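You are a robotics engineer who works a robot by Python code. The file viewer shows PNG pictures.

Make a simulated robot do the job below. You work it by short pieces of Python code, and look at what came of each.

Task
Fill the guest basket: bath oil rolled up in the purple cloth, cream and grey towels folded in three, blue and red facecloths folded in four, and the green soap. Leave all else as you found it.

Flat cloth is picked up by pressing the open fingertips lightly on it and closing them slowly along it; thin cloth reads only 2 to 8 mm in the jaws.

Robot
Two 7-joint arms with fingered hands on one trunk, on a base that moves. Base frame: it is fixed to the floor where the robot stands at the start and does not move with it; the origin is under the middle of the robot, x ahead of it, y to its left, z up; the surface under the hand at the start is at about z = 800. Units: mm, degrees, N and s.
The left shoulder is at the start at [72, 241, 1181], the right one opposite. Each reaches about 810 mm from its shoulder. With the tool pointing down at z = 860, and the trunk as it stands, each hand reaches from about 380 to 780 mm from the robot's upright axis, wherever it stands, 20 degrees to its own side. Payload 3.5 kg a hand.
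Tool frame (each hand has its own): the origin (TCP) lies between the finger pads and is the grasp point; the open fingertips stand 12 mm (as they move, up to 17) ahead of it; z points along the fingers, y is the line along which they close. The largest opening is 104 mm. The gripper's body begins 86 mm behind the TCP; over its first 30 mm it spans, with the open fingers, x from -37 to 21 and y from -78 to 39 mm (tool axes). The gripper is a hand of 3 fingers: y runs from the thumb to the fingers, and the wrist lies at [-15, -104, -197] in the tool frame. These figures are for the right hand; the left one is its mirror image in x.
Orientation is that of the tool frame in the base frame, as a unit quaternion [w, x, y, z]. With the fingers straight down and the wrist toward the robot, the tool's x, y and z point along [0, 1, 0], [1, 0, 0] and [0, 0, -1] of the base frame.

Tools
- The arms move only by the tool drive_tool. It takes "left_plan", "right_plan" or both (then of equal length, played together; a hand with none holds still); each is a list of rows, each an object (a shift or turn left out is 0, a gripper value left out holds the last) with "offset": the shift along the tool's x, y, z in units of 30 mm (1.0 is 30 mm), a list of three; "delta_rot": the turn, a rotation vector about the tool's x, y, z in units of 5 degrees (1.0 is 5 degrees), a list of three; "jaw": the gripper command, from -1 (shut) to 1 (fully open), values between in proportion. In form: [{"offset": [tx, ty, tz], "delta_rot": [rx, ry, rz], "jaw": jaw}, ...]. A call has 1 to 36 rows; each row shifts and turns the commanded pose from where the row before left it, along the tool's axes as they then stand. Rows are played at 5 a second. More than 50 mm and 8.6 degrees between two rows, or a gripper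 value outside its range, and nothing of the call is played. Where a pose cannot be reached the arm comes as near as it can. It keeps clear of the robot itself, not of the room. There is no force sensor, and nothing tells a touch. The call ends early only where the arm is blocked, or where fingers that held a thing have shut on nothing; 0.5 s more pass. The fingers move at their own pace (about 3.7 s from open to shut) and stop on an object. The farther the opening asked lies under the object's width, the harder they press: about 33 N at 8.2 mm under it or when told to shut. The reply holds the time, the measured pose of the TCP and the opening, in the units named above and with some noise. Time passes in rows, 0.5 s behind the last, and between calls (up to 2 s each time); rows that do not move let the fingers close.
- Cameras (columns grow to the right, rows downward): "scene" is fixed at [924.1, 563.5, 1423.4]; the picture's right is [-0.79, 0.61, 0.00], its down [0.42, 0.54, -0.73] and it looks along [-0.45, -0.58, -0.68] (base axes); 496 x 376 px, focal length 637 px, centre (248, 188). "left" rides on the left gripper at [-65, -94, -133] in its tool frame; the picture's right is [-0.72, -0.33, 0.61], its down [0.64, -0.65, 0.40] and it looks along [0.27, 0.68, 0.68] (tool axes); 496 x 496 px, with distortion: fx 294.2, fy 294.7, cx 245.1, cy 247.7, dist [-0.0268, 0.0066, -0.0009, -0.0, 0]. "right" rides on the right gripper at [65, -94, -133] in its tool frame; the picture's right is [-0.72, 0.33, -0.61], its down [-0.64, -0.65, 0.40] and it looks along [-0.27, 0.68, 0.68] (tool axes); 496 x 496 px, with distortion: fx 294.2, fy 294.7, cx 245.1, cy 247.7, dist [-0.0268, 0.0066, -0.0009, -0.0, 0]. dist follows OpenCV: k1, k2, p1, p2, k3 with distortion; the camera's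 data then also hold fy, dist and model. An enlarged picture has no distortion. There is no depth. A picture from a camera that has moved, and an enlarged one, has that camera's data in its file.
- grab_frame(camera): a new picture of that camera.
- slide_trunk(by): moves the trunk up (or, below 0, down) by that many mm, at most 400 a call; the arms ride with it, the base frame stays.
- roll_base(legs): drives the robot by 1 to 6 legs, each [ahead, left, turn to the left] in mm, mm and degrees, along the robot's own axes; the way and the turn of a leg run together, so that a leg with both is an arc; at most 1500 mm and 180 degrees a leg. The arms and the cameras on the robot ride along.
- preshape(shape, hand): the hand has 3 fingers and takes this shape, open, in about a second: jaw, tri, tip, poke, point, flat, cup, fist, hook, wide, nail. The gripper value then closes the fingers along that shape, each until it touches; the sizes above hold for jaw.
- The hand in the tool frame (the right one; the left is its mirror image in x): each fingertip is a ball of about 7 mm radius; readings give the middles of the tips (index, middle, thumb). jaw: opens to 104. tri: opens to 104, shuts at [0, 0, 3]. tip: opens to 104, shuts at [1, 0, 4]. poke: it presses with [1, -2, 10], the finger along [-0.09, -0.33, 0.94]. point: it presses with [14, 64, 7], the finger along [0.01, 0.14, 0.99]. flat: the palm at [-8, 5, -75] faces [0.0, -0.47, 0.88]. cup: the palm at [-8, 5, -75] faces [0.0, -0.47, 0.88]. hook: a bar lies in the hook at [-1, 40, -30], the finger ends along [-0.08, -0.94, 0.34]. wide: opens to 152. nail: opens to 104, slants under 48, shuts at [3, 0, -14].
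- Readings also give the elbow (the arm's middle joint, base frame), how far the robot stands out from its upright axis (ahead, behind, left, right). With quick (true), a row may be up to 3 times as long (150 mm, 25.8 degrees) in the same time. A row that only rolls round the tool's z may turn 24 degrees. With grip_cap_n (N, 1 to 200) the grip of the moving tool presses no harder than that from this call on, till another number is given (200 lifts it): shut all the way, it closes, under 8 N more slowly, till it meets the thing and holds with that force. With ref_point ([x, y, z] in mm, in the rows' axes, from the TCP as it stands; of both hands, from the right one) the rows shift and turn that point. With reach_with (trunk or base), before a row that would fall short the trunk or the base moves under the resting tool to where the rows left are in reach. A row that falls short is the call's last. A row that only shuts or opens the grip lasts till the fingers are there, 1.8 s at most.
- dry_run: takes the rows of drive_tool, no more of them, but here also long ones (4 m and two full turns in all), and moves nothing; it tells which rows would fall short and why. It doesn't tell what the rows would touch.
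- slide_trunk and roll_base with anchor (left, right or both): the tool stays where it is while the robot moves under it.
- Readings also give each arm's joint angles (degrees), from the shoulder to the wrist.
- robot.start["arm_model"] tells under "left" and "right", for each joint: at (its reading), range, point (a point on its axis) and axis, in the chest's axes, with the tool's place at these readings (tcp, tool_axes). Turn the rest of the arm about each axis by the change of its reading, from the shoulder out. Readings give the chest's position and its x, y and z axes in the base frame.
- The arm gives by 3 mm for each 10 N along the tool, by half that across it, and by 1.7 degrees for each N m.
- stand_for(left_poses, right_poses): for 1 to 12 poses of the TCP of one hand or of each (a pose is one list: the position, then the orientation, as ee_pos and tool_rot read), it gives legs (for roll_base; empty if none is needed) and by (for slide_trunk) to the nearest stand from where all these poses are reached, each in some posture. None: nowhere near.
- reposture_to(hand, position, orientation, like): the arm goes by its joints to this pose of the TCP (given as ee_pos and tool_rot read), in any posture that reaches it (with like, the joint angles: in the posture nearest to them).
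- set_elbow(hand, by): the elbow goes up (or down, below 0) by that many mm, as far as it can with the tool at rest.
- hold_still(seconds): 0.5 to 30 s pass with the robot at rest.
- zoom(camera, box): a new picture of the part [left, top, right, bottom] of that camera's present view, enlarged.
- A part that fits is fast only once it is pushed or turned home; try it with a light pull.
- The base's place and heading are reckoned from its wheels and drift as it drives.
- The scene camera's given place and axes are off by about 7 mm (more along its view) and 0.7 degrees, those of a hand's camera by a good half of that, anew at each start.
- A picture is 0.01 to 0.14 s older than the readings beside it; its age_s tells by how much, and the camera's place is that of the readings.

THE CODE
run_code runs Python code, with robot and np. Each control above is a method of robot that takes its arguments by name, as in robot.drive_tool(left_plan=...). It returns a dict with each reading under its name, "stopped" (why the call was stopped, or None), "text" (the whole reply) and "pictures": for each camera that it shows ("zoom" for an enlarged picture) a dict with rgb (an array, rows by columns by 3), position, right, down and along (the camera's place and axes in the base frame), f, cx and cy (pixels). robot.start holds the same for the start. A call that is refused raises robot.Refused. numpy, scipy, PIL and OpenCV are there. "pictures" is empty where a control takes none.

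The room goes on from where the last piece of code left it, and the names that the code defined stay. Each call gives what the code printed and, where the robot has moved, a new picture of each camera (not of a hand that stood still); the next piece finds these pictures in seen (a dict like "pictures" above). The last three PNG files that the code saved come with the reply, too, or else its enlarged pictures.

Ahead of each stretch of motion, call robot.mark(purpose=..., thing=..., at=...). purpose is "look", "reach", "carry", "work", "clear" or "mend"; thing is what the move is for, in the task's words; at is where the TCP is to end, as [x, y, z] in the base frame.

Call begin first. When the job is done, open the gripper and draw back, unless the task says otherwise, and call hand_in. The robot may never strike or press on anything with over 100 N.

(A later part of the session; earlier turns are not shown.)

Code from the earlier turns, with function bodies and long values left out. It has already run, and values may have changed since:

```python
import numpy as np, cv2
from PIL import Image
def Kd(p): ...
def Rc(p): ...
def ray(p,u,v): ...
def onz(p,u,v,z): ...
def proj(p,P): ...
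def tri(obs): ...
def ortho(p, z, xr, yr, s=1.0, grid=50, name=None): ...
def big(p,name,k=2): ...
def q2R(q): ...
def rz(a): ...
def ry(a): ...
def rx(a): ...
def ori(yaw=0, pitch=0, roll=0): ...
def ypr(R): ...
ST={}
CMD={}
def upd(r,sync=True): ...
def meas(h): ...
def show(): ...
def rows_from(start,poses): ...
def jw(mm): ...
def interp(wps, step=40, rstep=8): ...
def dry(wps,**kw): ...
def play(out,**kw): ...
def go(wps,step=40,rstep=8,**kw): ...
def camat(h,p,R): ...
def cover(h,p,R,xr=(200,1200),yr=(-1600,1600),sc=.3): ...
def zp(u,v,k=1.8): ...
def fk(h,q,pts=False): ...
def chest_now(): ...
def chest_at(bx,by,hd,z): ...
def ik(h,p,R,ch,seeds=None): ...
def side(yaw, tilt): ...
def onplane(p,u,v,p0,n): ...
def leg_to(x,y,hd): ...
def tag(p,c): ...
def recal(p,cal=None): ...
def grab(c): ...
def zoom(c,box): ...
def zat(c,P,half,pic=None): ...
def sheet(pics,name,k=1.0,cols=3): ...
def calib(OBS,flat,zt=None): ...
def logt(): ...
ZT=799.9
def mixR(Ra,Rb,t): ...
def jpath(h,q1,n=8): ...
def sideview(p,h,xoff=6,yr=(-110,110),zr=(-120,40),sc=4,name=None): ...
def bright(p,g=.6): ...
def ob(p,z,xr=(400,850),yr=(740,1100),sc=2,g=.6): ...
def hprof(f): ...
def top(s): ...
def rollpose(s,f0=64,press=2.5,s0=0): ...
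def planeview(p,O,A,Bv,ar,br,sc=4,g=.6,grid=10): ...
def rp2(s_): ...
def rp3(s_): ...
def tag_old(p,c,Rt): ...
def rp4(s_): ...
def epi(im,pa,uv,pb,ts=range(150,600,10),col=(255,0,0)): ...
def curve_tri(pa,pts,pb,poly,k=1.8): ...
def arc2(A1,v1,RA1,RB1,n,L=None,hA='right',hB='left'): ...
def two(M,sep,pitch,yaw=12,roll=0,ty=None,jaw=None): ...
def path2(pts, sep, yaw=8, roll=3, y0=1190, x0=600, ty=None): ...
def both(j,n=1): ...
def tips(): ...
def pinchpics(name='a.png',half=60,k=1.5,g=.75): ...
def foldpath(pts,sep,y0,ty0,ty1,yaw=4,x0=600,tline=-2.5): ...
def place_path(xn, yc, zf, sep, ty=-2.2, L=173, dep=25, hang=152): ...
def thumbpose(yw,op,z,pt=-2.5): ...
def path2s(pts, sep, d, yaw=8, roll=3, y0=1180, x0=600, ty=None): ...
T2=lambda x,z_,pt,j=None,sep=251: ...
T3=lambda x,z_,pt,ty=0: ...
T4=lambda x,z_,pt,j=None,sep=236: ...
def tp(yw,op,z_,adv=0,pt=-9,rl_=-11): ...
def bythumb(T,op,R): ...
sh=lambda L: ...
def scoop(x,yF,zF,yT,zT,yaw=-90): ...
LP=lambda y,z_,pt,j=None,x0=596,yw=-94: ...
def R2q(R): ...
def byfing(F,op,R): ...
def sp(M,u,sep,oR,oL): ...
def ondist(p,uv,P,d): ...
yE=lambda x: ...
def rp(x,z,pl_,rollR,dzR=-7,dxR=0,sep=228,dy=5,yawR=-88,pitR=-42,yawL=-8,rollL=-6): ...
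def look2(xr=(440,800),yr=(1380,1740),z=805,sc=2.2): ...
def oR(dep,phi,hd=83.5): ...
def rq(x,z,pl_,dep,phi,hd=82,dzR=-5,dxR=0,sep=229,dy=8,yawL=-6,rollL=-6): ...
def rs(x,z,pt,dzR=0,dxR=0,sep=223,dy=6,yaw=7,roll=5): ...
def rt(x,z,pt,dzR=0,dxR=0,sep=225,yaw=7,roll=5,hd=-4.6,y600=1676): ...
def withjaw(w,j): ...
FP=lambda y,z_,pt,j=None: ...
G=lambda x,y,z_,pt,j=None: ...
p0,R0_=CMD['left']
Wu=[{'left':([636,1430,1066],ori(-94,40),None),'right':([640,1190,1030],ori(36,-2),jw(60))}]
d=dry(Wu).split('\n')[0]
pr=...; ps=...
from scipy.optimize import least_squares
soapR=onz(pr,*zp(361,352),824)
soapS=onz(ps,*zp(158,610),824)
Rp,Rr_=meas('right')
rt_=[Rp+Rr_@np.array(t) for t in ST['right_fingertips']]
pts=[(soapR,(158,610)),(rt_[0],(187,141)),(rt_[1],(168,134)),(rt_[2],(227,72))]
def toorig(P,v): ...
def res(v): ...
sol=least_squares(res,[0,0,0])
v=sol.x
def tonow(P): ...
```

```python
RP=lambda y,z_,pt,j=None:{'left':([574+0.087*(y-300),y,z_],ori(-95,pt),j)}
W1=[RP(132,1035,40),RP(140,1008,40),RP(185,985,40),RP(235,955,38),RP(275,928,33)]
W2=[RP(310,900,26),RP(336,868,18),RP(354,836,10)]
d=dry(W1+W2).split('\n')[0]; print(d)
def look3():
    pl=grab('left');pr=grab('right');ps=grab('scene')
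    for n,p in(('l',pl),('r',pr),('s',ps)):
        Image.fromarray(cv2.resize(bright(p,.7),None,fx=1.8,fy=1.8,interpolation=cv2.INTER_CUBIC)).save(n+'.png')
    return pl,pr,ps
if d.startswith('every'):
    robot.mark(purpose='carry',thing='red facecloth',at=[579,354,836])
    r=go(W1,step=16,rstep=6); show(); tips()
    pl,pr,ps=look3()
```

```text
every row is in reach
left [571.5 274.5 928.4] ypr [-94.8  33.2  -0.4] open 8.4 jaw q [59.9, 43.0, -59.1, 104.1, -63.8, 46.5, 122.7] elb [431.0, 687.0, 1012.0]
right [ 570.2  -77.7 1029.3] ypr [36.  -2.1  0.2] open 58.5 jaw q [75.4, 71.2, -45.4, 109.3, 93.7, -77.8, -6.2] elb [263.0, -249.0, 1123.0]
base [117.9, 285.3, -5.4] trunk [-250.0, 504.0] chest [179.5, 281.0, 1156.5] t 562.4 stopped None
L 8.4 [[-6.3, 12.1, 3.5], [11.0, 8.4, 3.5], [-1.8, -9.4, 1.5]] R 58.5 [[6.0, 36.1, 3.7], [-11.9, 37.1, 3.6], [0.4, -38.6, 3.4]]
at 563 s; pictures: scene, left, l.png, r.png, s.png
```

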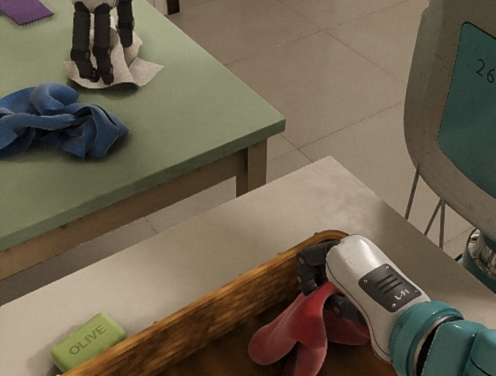

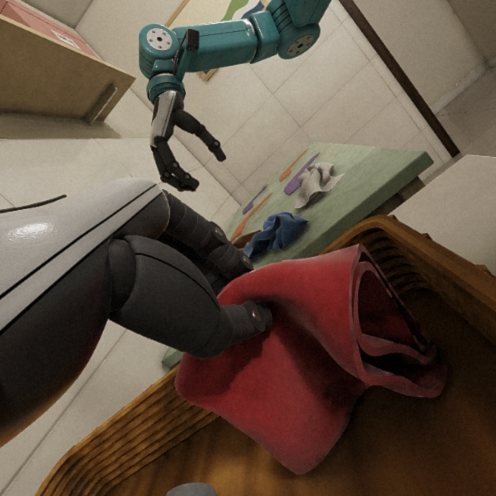

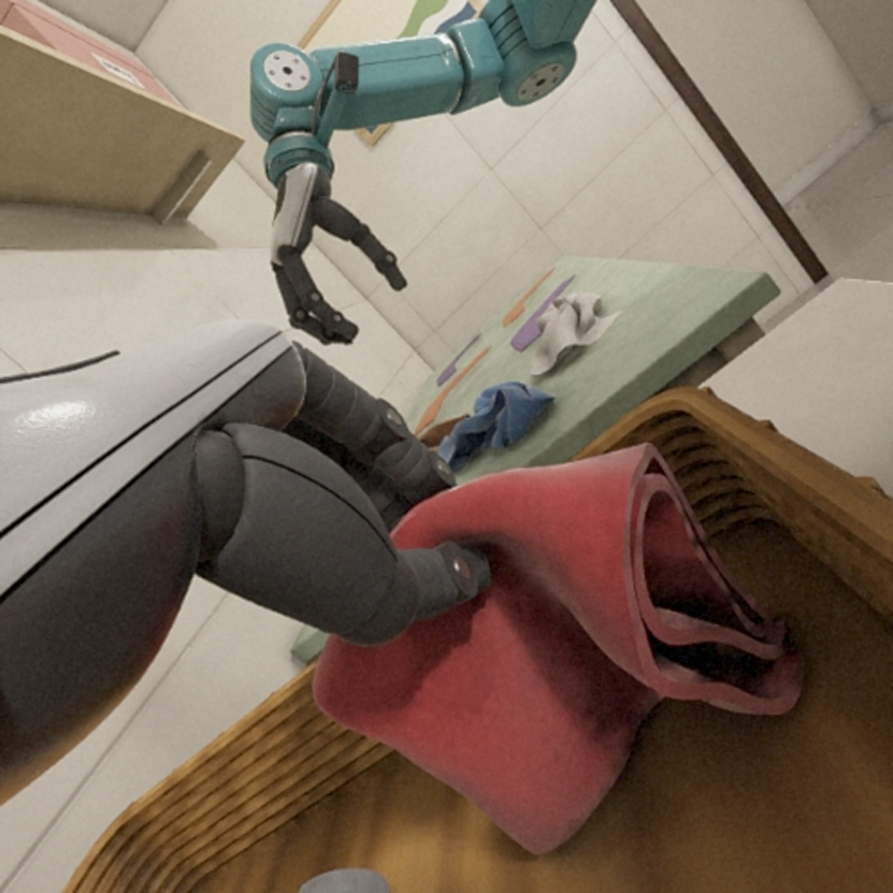

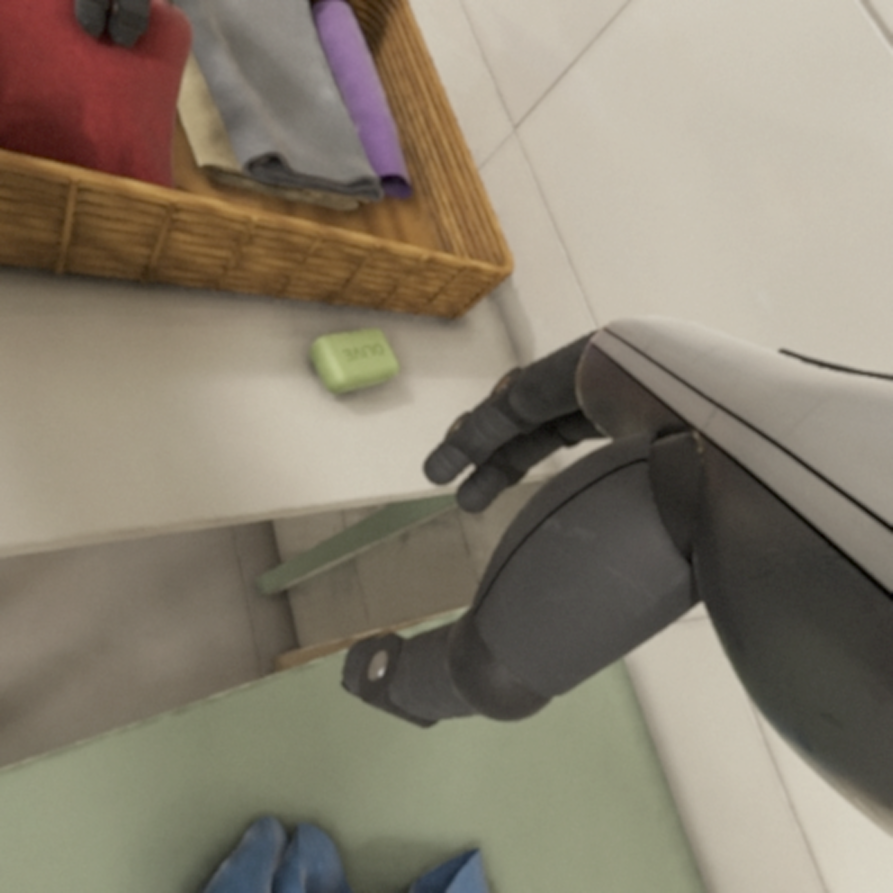

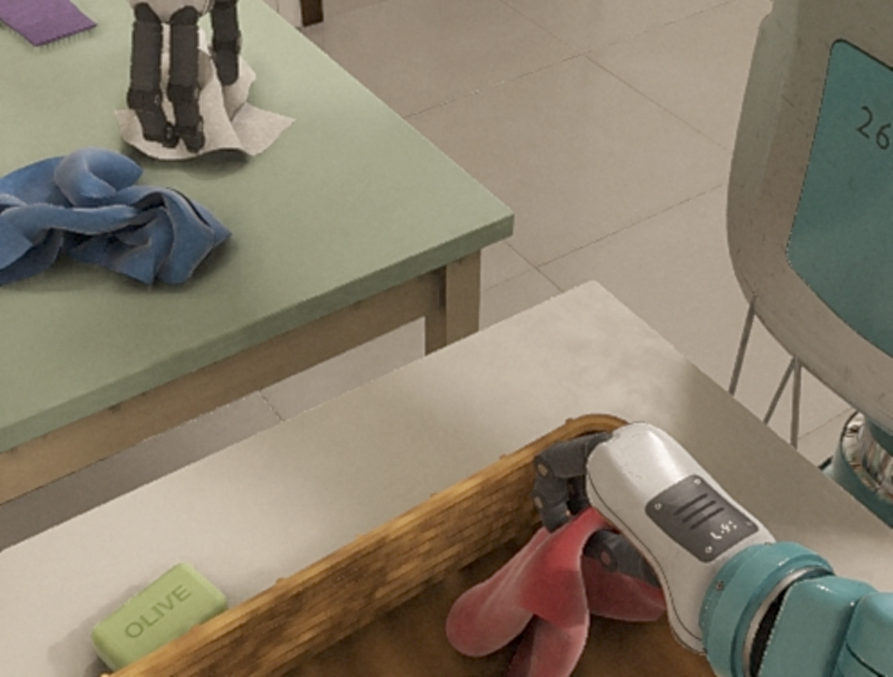

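```python
for uv in [(540,852),(795,700),(780,625),(740,712),(660,695)]: print(uv,onz(pl,*zp(*uv),810).round(0))
print('scene',[tonow(onz(ps,*zp(*uv),812)).round(0) for uv in [(470,652),(660,605)]])
print('cream corner',onz(pr,*zp(197,165),815).round(0),'grey corner',onz(pr,*zp(245,170),835).round(0),onz(pl,*zp(350,872),835).round(0))
zl=zoom('left',[250,280,470,496]); Image.fromarray(cv2.resize(bright(zl,.5),None,fx=1.8,fy=1.8,interpolation=cv2.INTER_CUBIC)).save('a.png')
zs=zoom('scene',[230,270,390,376]); Image.fromarray(cv2.resize(bright(zs,.55),None,fx=1.8,fy=1.8,interpolation=cv2.INTER_CUBIC)).save('b.png')
```

```text
(540, 852) [637. 279. 810.]
(795, 700) [524. 286. 810.]
(780, 625) [509. 257. 810.]
(740, 712) [541. 278. 810.]
(660, 695) [564. 250. 810.]
scene [array([621., 243., 812.]), array([509., 296., 812.])]
cream corner [666. 296. 815.] grey corner [697. 280. 835.] [724. 257. 835.]
at 563 s; pictures: a.png, b.png
```

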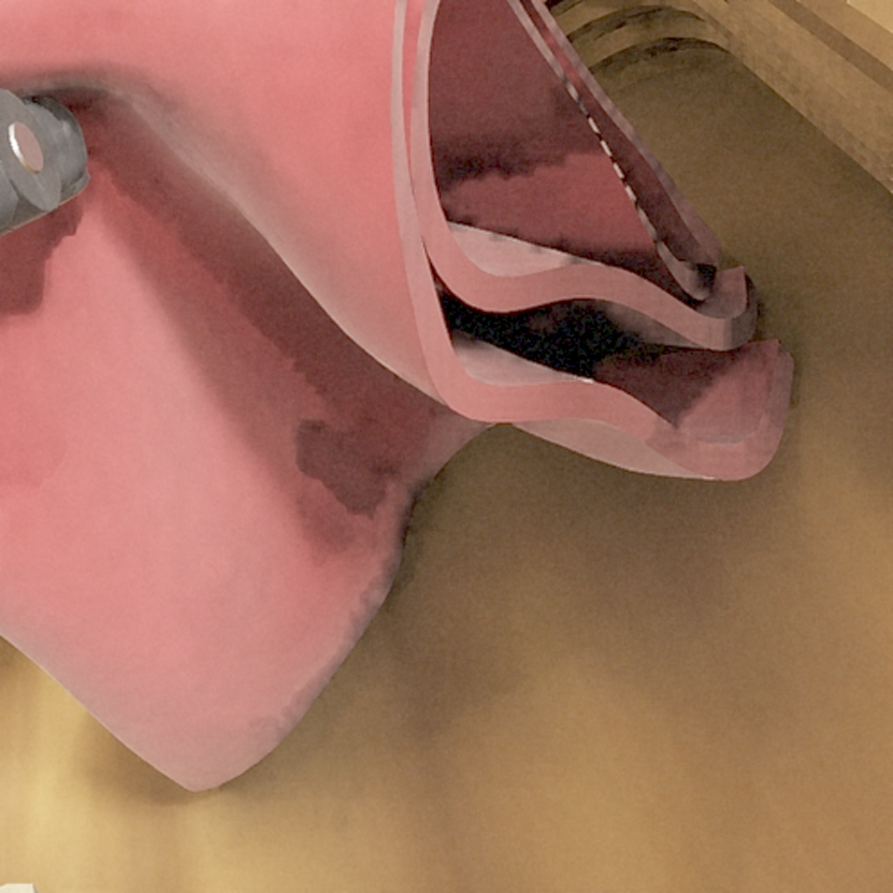

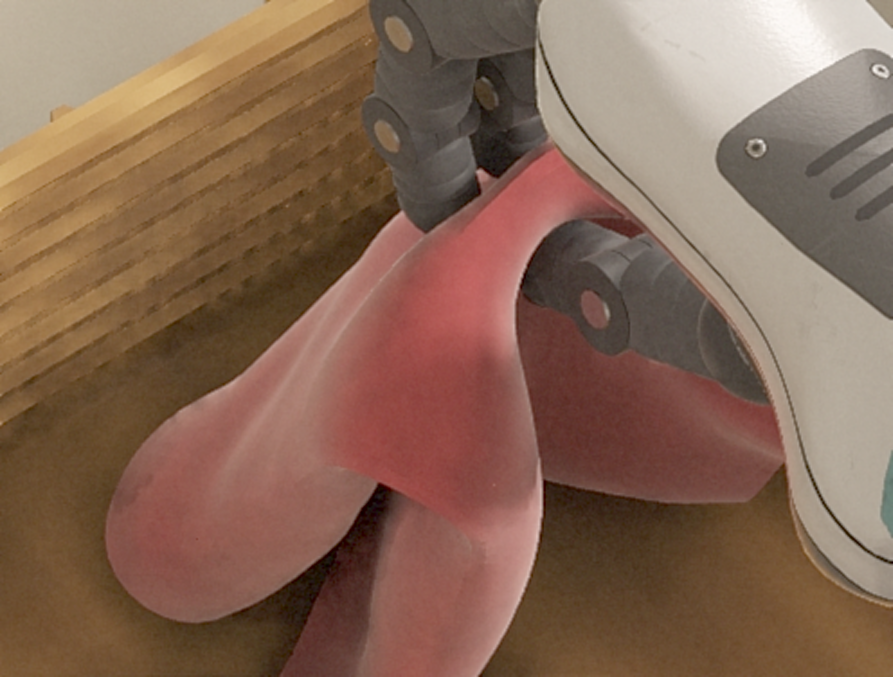

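```python
W1=[RP(266,954,35),RP(238,957,36),RP(238,947,36),RP(264,940,34),RP(292,924,30),RP(319,900,25)]
W2=[RP(342,872,19),RP(358,849,13),RP(364,836,10)]
d=dry(W1+W2).split('\n')[0]; print(d)
if d.startswith('every'):
    robot.mark(purpose='mend',thing='red facecloth',at=[580,364,836])
    r=go(W1,step=12,rstep=6); show(); tips()
    pl,pr,ps=look3()
```

```text
every row is in reach
left [575.2 318.5 899.7] ypr [-94.9  25.2  -0.2] open 7.2 jaw q [61.3, 47.8, -61.5, 104.0, -66.2, 50.4, 122.9] elb [423.0, 706.0, 1026.0]
right [ 570.3  -77.7 1029.3] ypr [36.  -2.1  0.2] open 58.5 jaw q [75.4, 71.2, -45.4, 109.3, 93.7, -77.8, -6.2] elb [263.0, -249.0, 1123.0]
base [117.9, 285.3, -5.4] trunk [-250.0, 504.0] chest [179.6, 281.0, 1156.5] t 567.1 stopped None
L 7.2 [[-7.0, 11.1, 4.7], [11.0, 8.4, 3.5], [-2.0, -10.2, 2.3]] R 58.5 [[6.0, 36.1, 3.7], [-11.9, 37.1, 3.6], [0.4, -38.6, 3.4]]
at 567 s; pictures: scene, left, l.png, r.png, s.png
```

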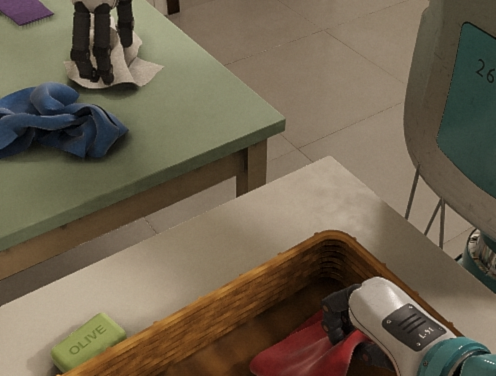

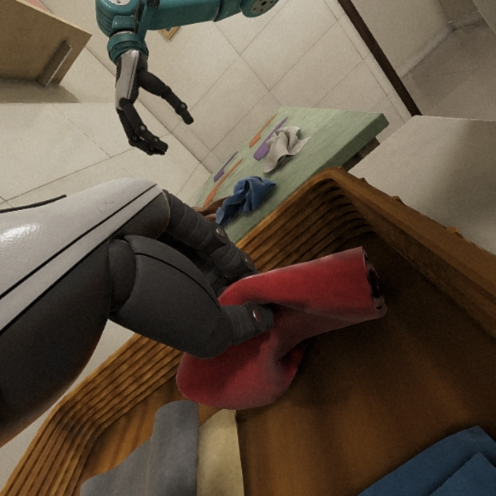

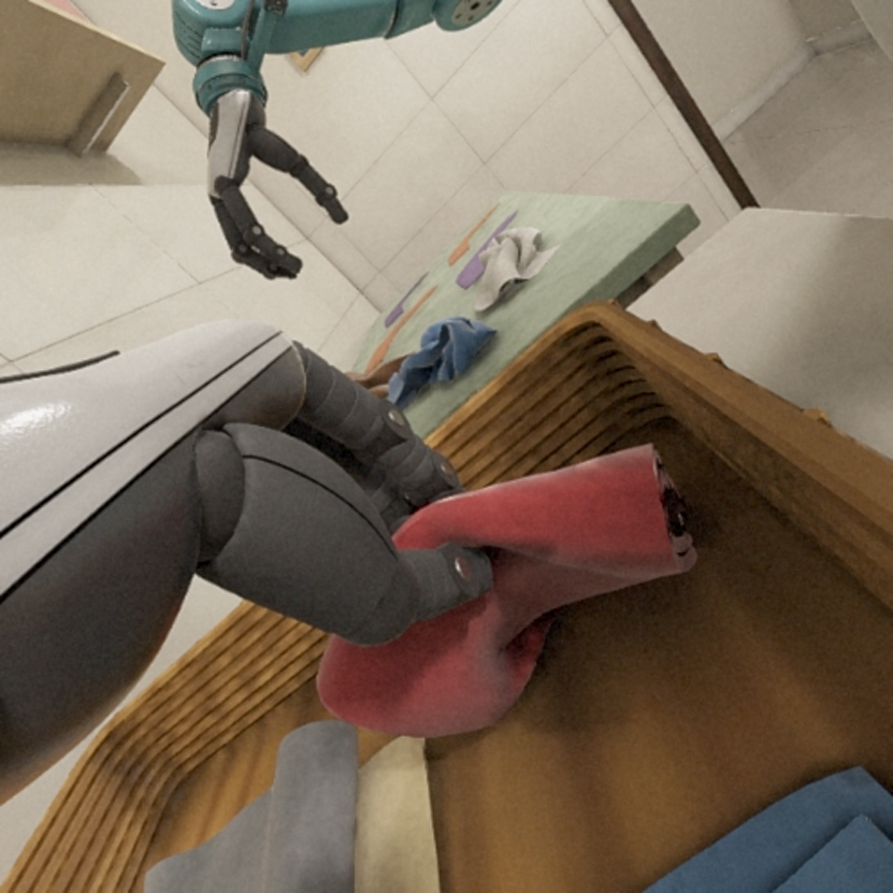

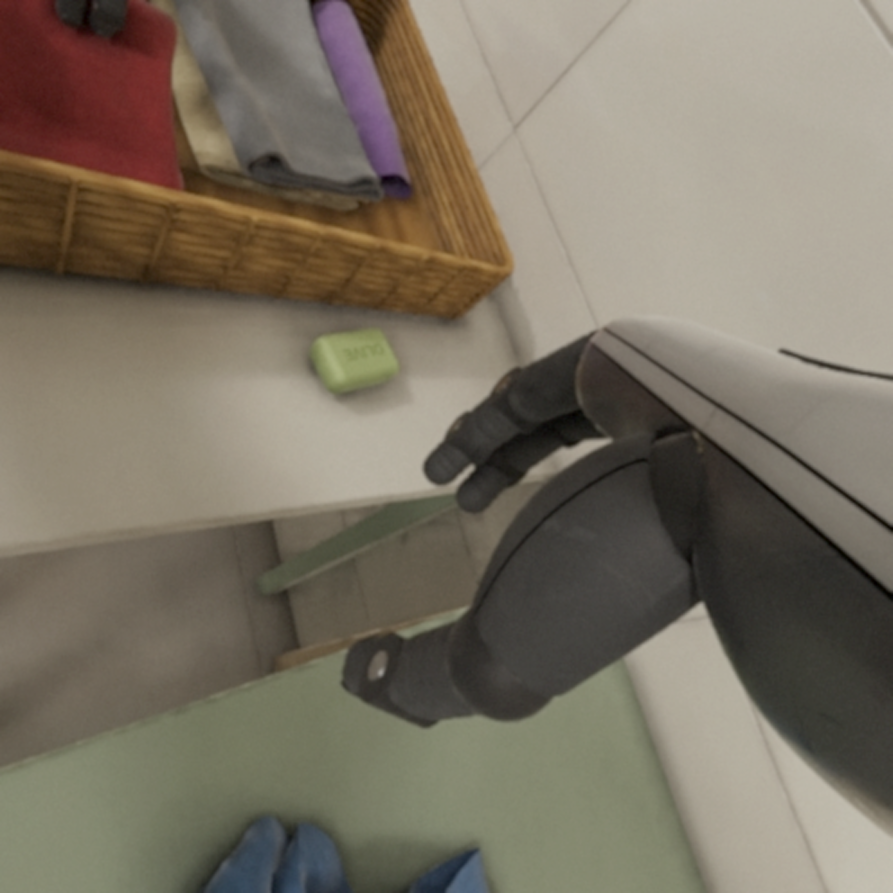

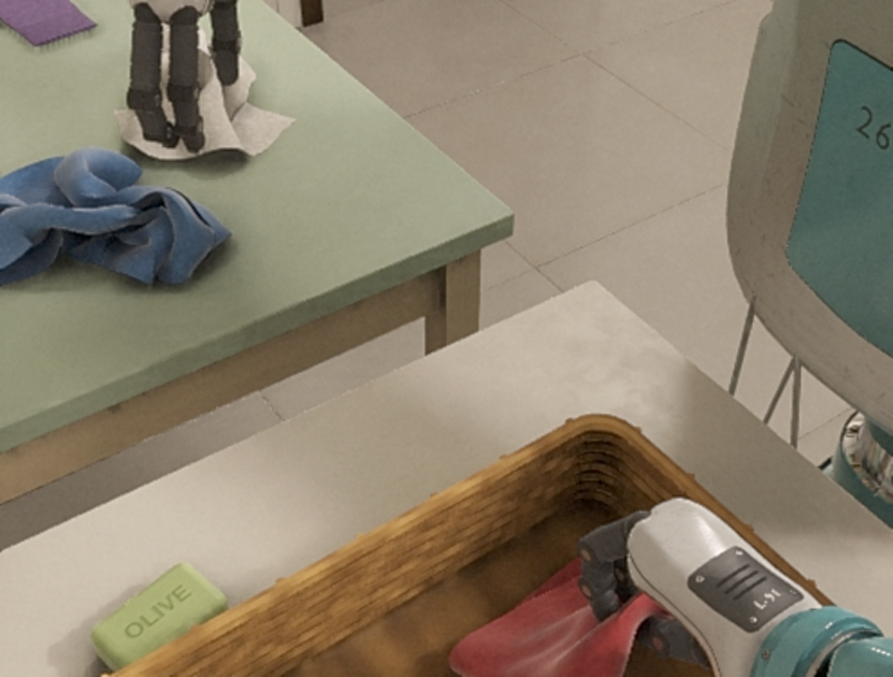

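```python
print('blue edge',[onz(pl,*zp(*uv),816).round(0) for uv in [(860,768),(760,815),(648,888)]])
print('cream edge',[onz(pl,*zp(*uv),815).round(0) for uv in [(425,742),(440,888)]])
print('red ends (scene)',[tonow(onz(ps,*zp(*uv),818)).round(0) for uv in [(450,660),(520,605),(580,560)]])
print('red far lower',[onz(pl,*zp(*uv),812).round(0) for uv in [(548,630),(530,685),(500,720),(695,560)]])
zl=zoom('left',[200,290,350,440]); Image.fromarray(cv2.resize(bright(zl,.5),None,fx=1.8,fy=1.8,interpolation=cv2.INTER_CUBIC)).save('a.png')
zs=zoom('scene',[230,280,400,376]); Image.fromarray(cv2.resize(bright(zs,.55),None,fx=1.8,fy=1.8,interpolation=cv2.INTER_CUBIC)).save('b.png')
```

```text
blue edge [array([527., 388., 816.]), array([554., 385., 816.]), array([592., 385., 816.])]
cream edge [array([670., 287., 815.]), array([669., 350., 815.])]
red ends (scene) [array([636., 242., 818.]), array([578., 242., 818.]), array([526., 242., 818.])]
red far lower [array([591., 276., 812.]), array([609., 296., 812.]), array([628., 301., 812.]), array([521., 298., 812.])]
at 567 s; pictures: a.png, b.png
```

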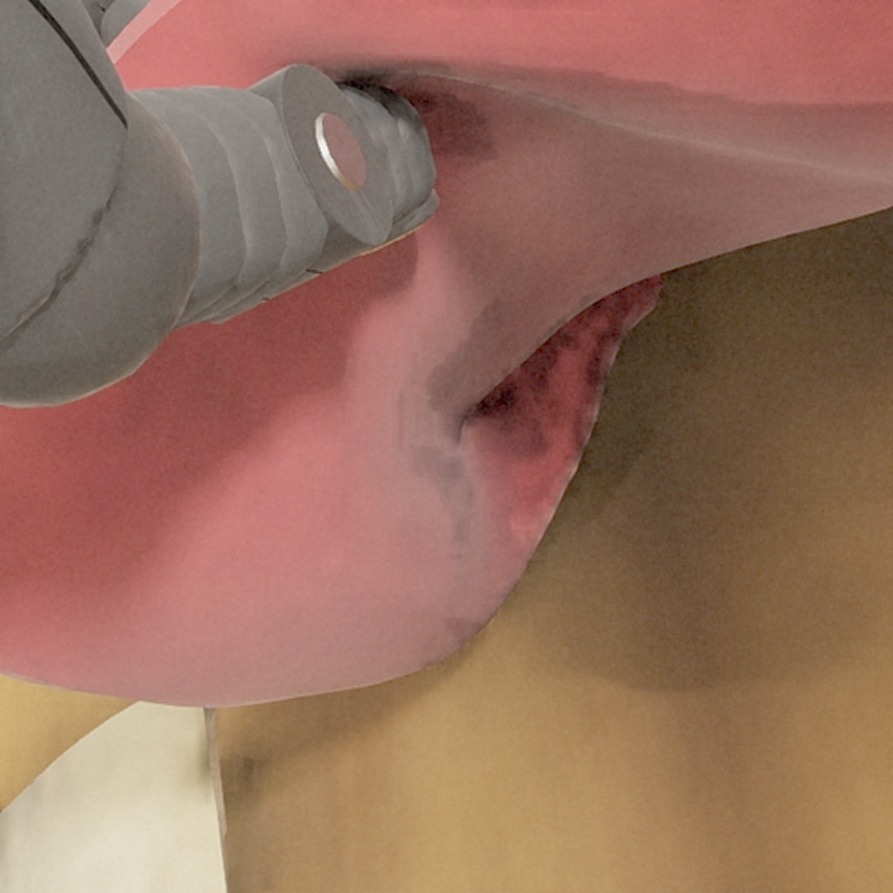

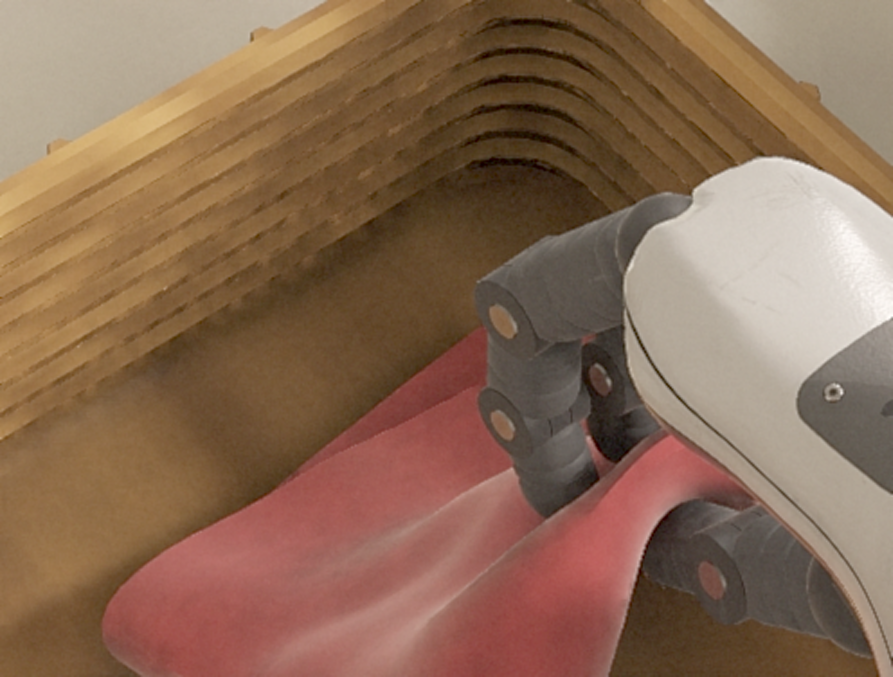

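```python
W1=[RP(350,896,27),RP(385,886,26),RP(412,872,24)]
robot.mark(purpose='carry',thing='red facecloth',at=[584,412,872])
r=go(W1,step=11,rstep=6); show(); tips()
pl,pr,ps=look3()
```

```text
left [583.4 412.1 871.2] ypr [-94.9  24.3   0.2] open 6.8 jaw q [54.0, 57.4, -55.9, 98.6, -55.9, 58.0, 105.8] elb [384.0, 745.0, 1033.0]
right [ 570.2  -77.6 1029.4] ypr [36.  -2.1  0.2] open 58.5 jaw q [75.4, 71.2, -45.4, 109.3, 93.7, -77.8, -6.2] elb [263.0, -249.0, 1123.0]
base [117.9, 285.4, -5.4] trunk [-250.0, 504.0] chest [179.5, 281.1, 1156.5] t 569.5 stopped None
L 6.8 [[-7.0, 11.1, 4.7], [11.0, 8.4, 3.5], [-2.0, -10.2, 2.3]] R 58.5 [[6.0, 36.1, 3.7], [-11.9, 37.1, 3.6], [0.4, -38.6, 3.4]]
at 570 s; pictures: scene, left, l.png, r.png, s.png
```

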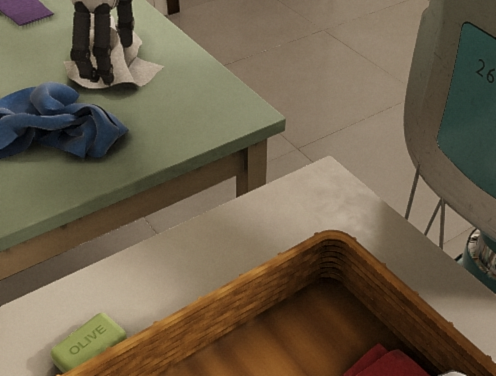

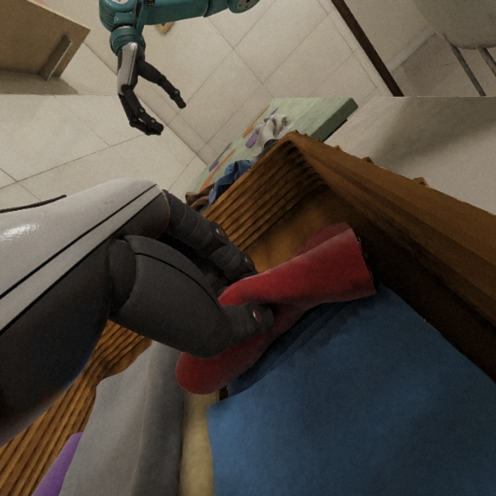

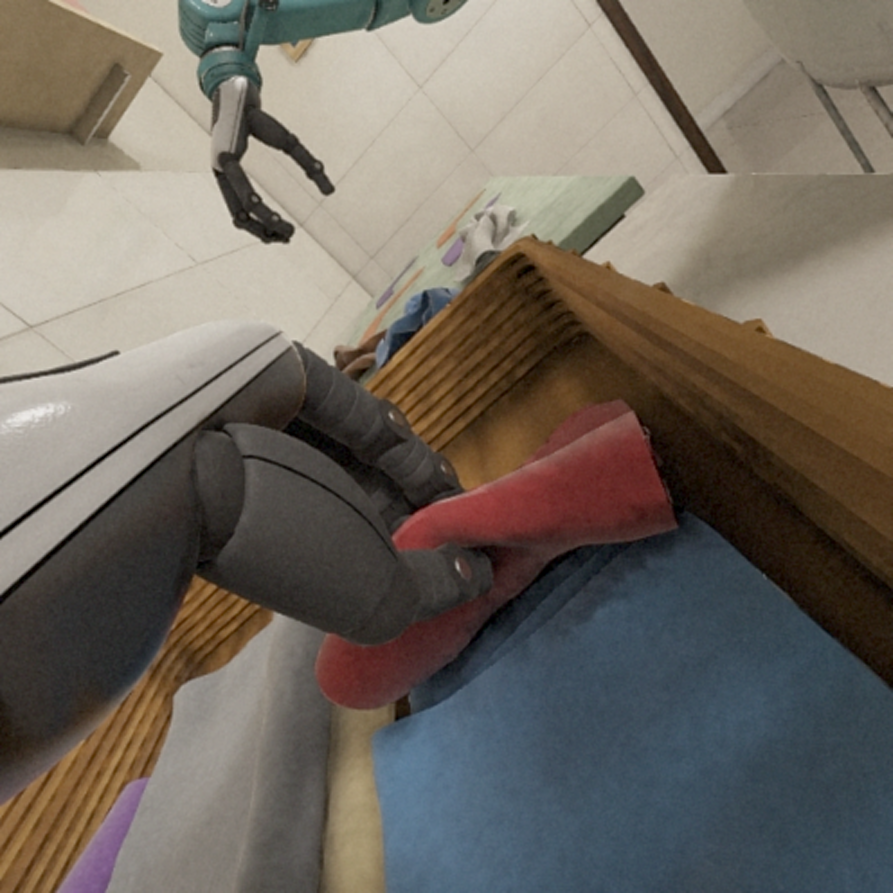

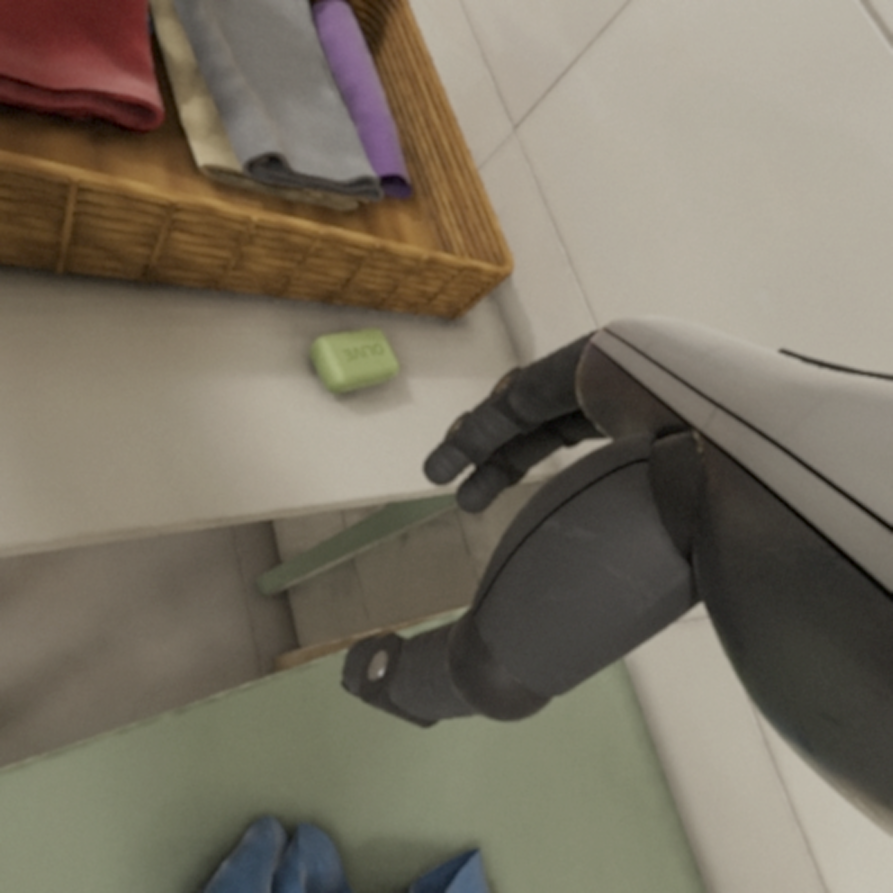

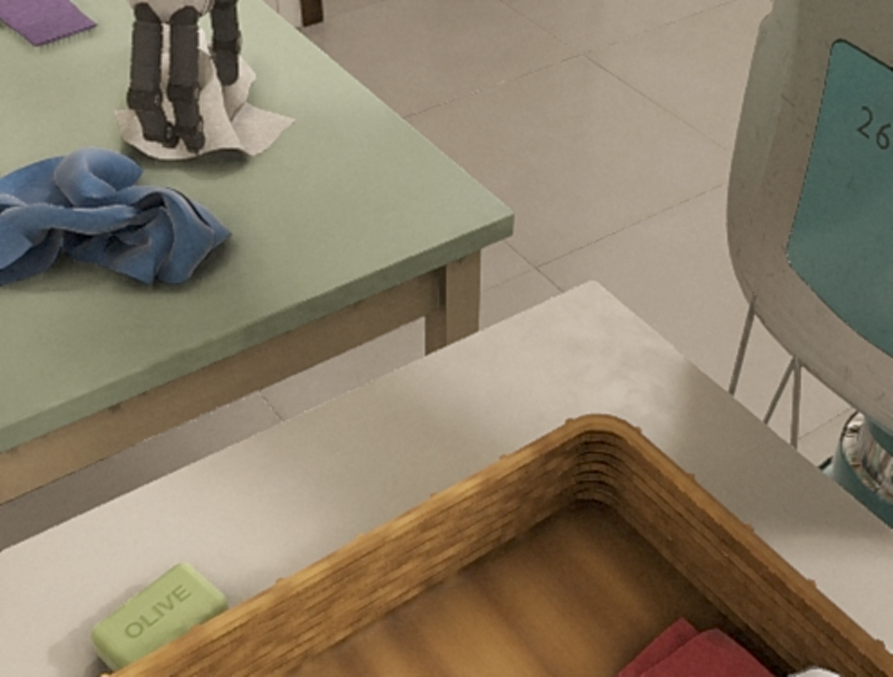

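```python
zr=zoom('right',[0,0,110,110]); Image.fromarray(cv2.resize(bright(zr,.5),None,fx=1.8,fy=1.8,interpolation=cv2.INTER_CUBIC)).save('a.png')
zs=zoom('scene',[330,320,440,376]); Image.fromarray(cv2.resize(bright(zs,.5),None,fx=1.8,fy=1.8,interpolation=cv2.INTER_CUBIC)).save('b.png')
print([onz(pr,*zp(*uv),810).round(0) for uv in [(0,103),(80,120),(150,130)]])
print('red ends (scene)',[tonow(onz(ps,*zp(*uv),818)).round(0) for uv in [(682,618),(715,628),(620,672)]])
```

```text
[array([538., 323., 810.]), array([587., 324., 810.]), array([638., 330., 810.])]
red ends (scene) [array([510., 314., 818.]), array([500., 331., 818.]), array([566., 314., 818.])]
at 570 s; pictures: a.png, b.png
```

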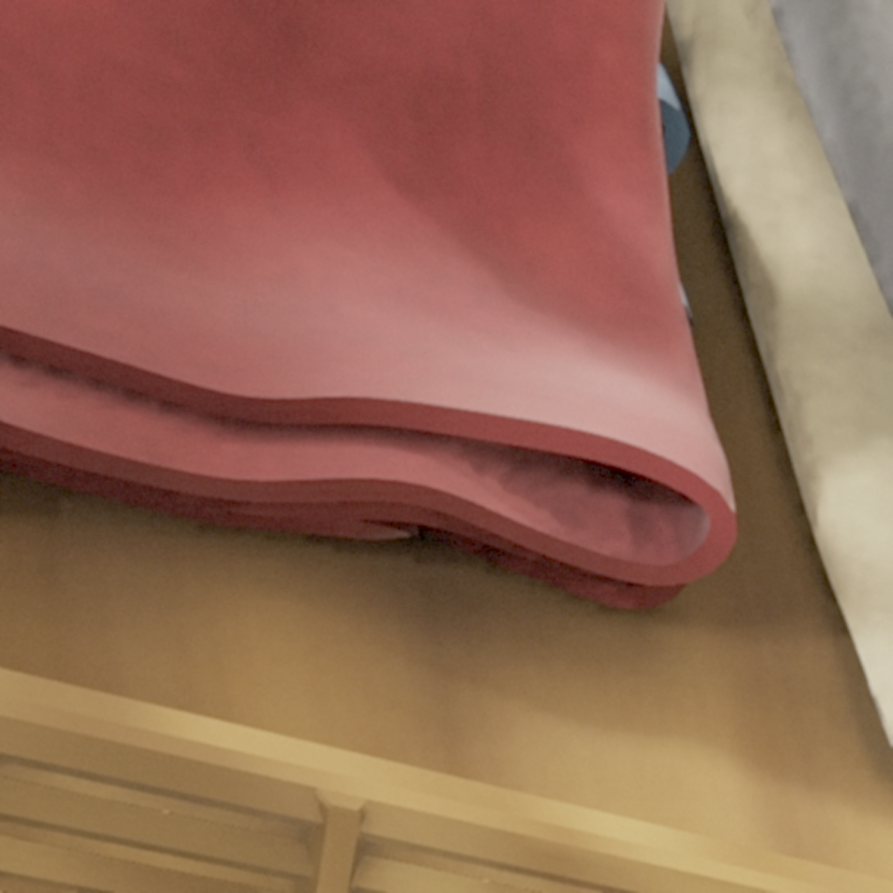

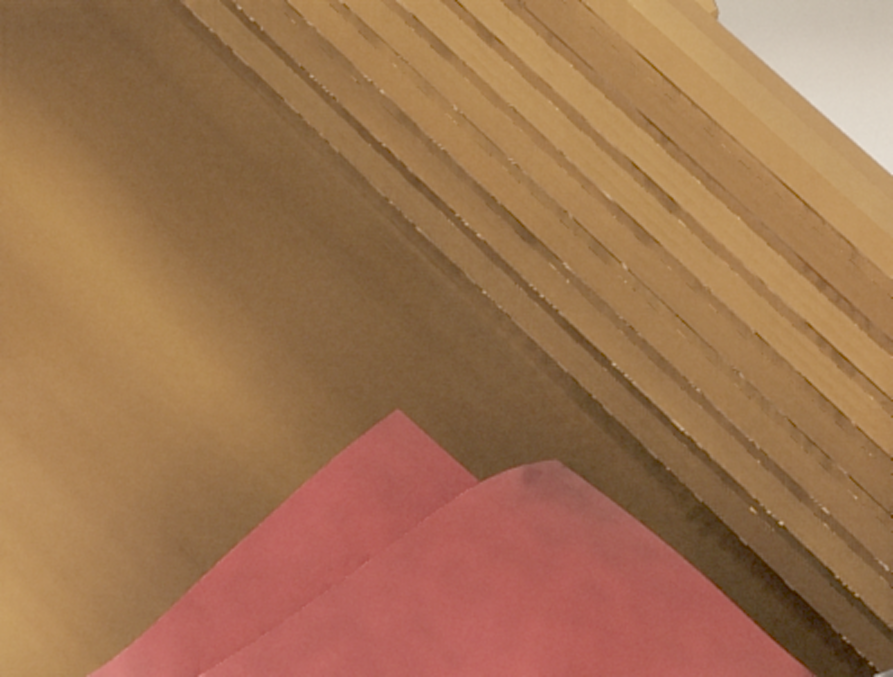

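```python
zr=zoom('right',[25,40,100,90]); Image.fromarray(cv2.resize(bright(zr,.4),None,fx=2.2,fy=2.2,interpolation=cv2.INTER_CUBIC)).save('a.png')
zl=zoom('left',[160,280,340,420]); Image.fromarray(cv2.resize(bright(zl,.45),None,fx=1.8,fy=1.8,interpolation=cv2.INTER_CUBIC)).save('b.png')
```

```text
at 570 s; pictures: a.png, b.png
```

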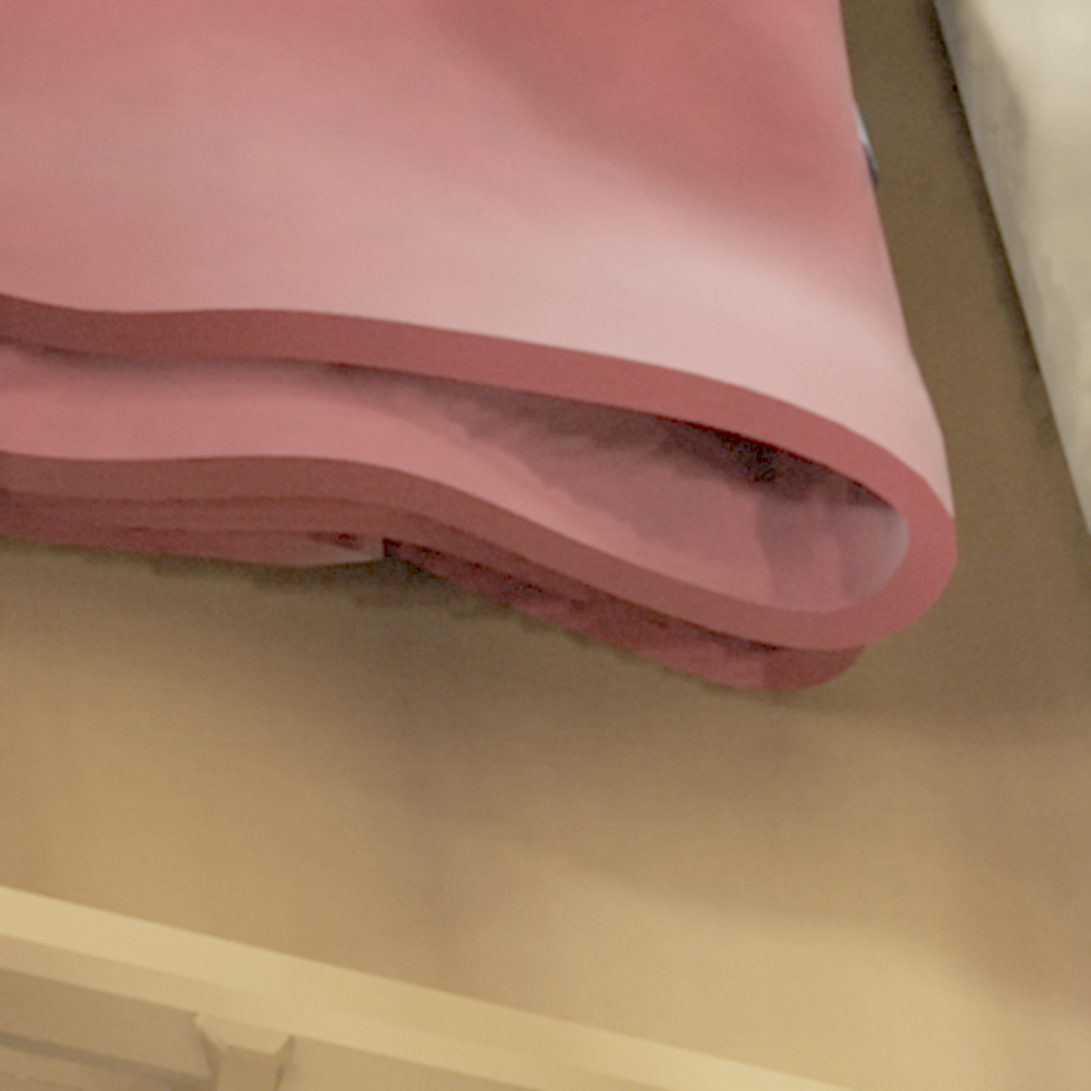

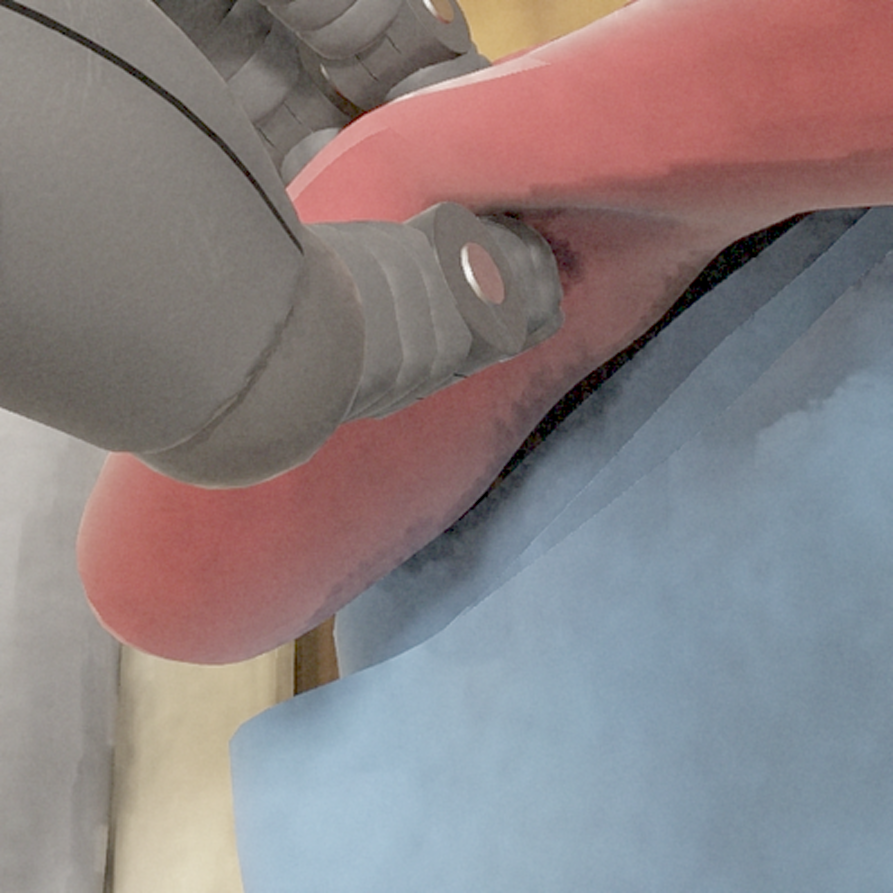

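```python
Wa=[RP(385,900,28),RP(335,960,33),RP(262,1040,38),RP(160,1046,40),RP(135,1012,40)]
Wb=[RP(150,990,40),RP(185,962,40),RP(218,934,38),RP(250,906,33),RP(272,889,30)]
Wc=[RP(300,874,26),RP(328,858,19),RP(348,838,10)]
d=dry(Wa+Wb+Wc).split('\n')[0]; print(d)
if d.startswith('every'):
    robot.mark(purpose='mend',thing='red facecloth',at=[578,348,838])
    r=go(Wa,step=24,rstep=6)
    r=go(Wb,step=13,rstep=6); show(); tips()
    pl,pr,ps=look3()
```

```text
every row is in reach
left [572.3 271.4 889.7] ypr [-94.5  29.9  -0.3] open 6.1 jaw q [59.9, 41.7, -63.8, 101.4, -66.1, 44.6, 120.9] elb [433.0, 680.0, 1008.0]
right [ 570.3  -77.7 1029.4] ypr [36.  -2.1  0.2] open 58.5 jaw q [75.4, 71.2, -45.4, 109.3, 93.7, -77.8, -6.2] elb [263.0, -249.0, 1123.0]
base [117.9, 285.3, -5.4] trunk [-250.0, 504.0] chest [179.5, 281.0, 1156.7] t 578.4 stopped None
L 6.1 [[-7.1, 11.1, 3.9], [11.0, 8.4, 3.5], [-2.0, -10.3, 2.3]] R 58.5 [[6.0, 36.1, 3.7], [-11.9, 37.1, 3.6], [0.4, -38.6, 3.4]]
at 578 s; pictures: scene, left, l.png, r.png, s.png
```

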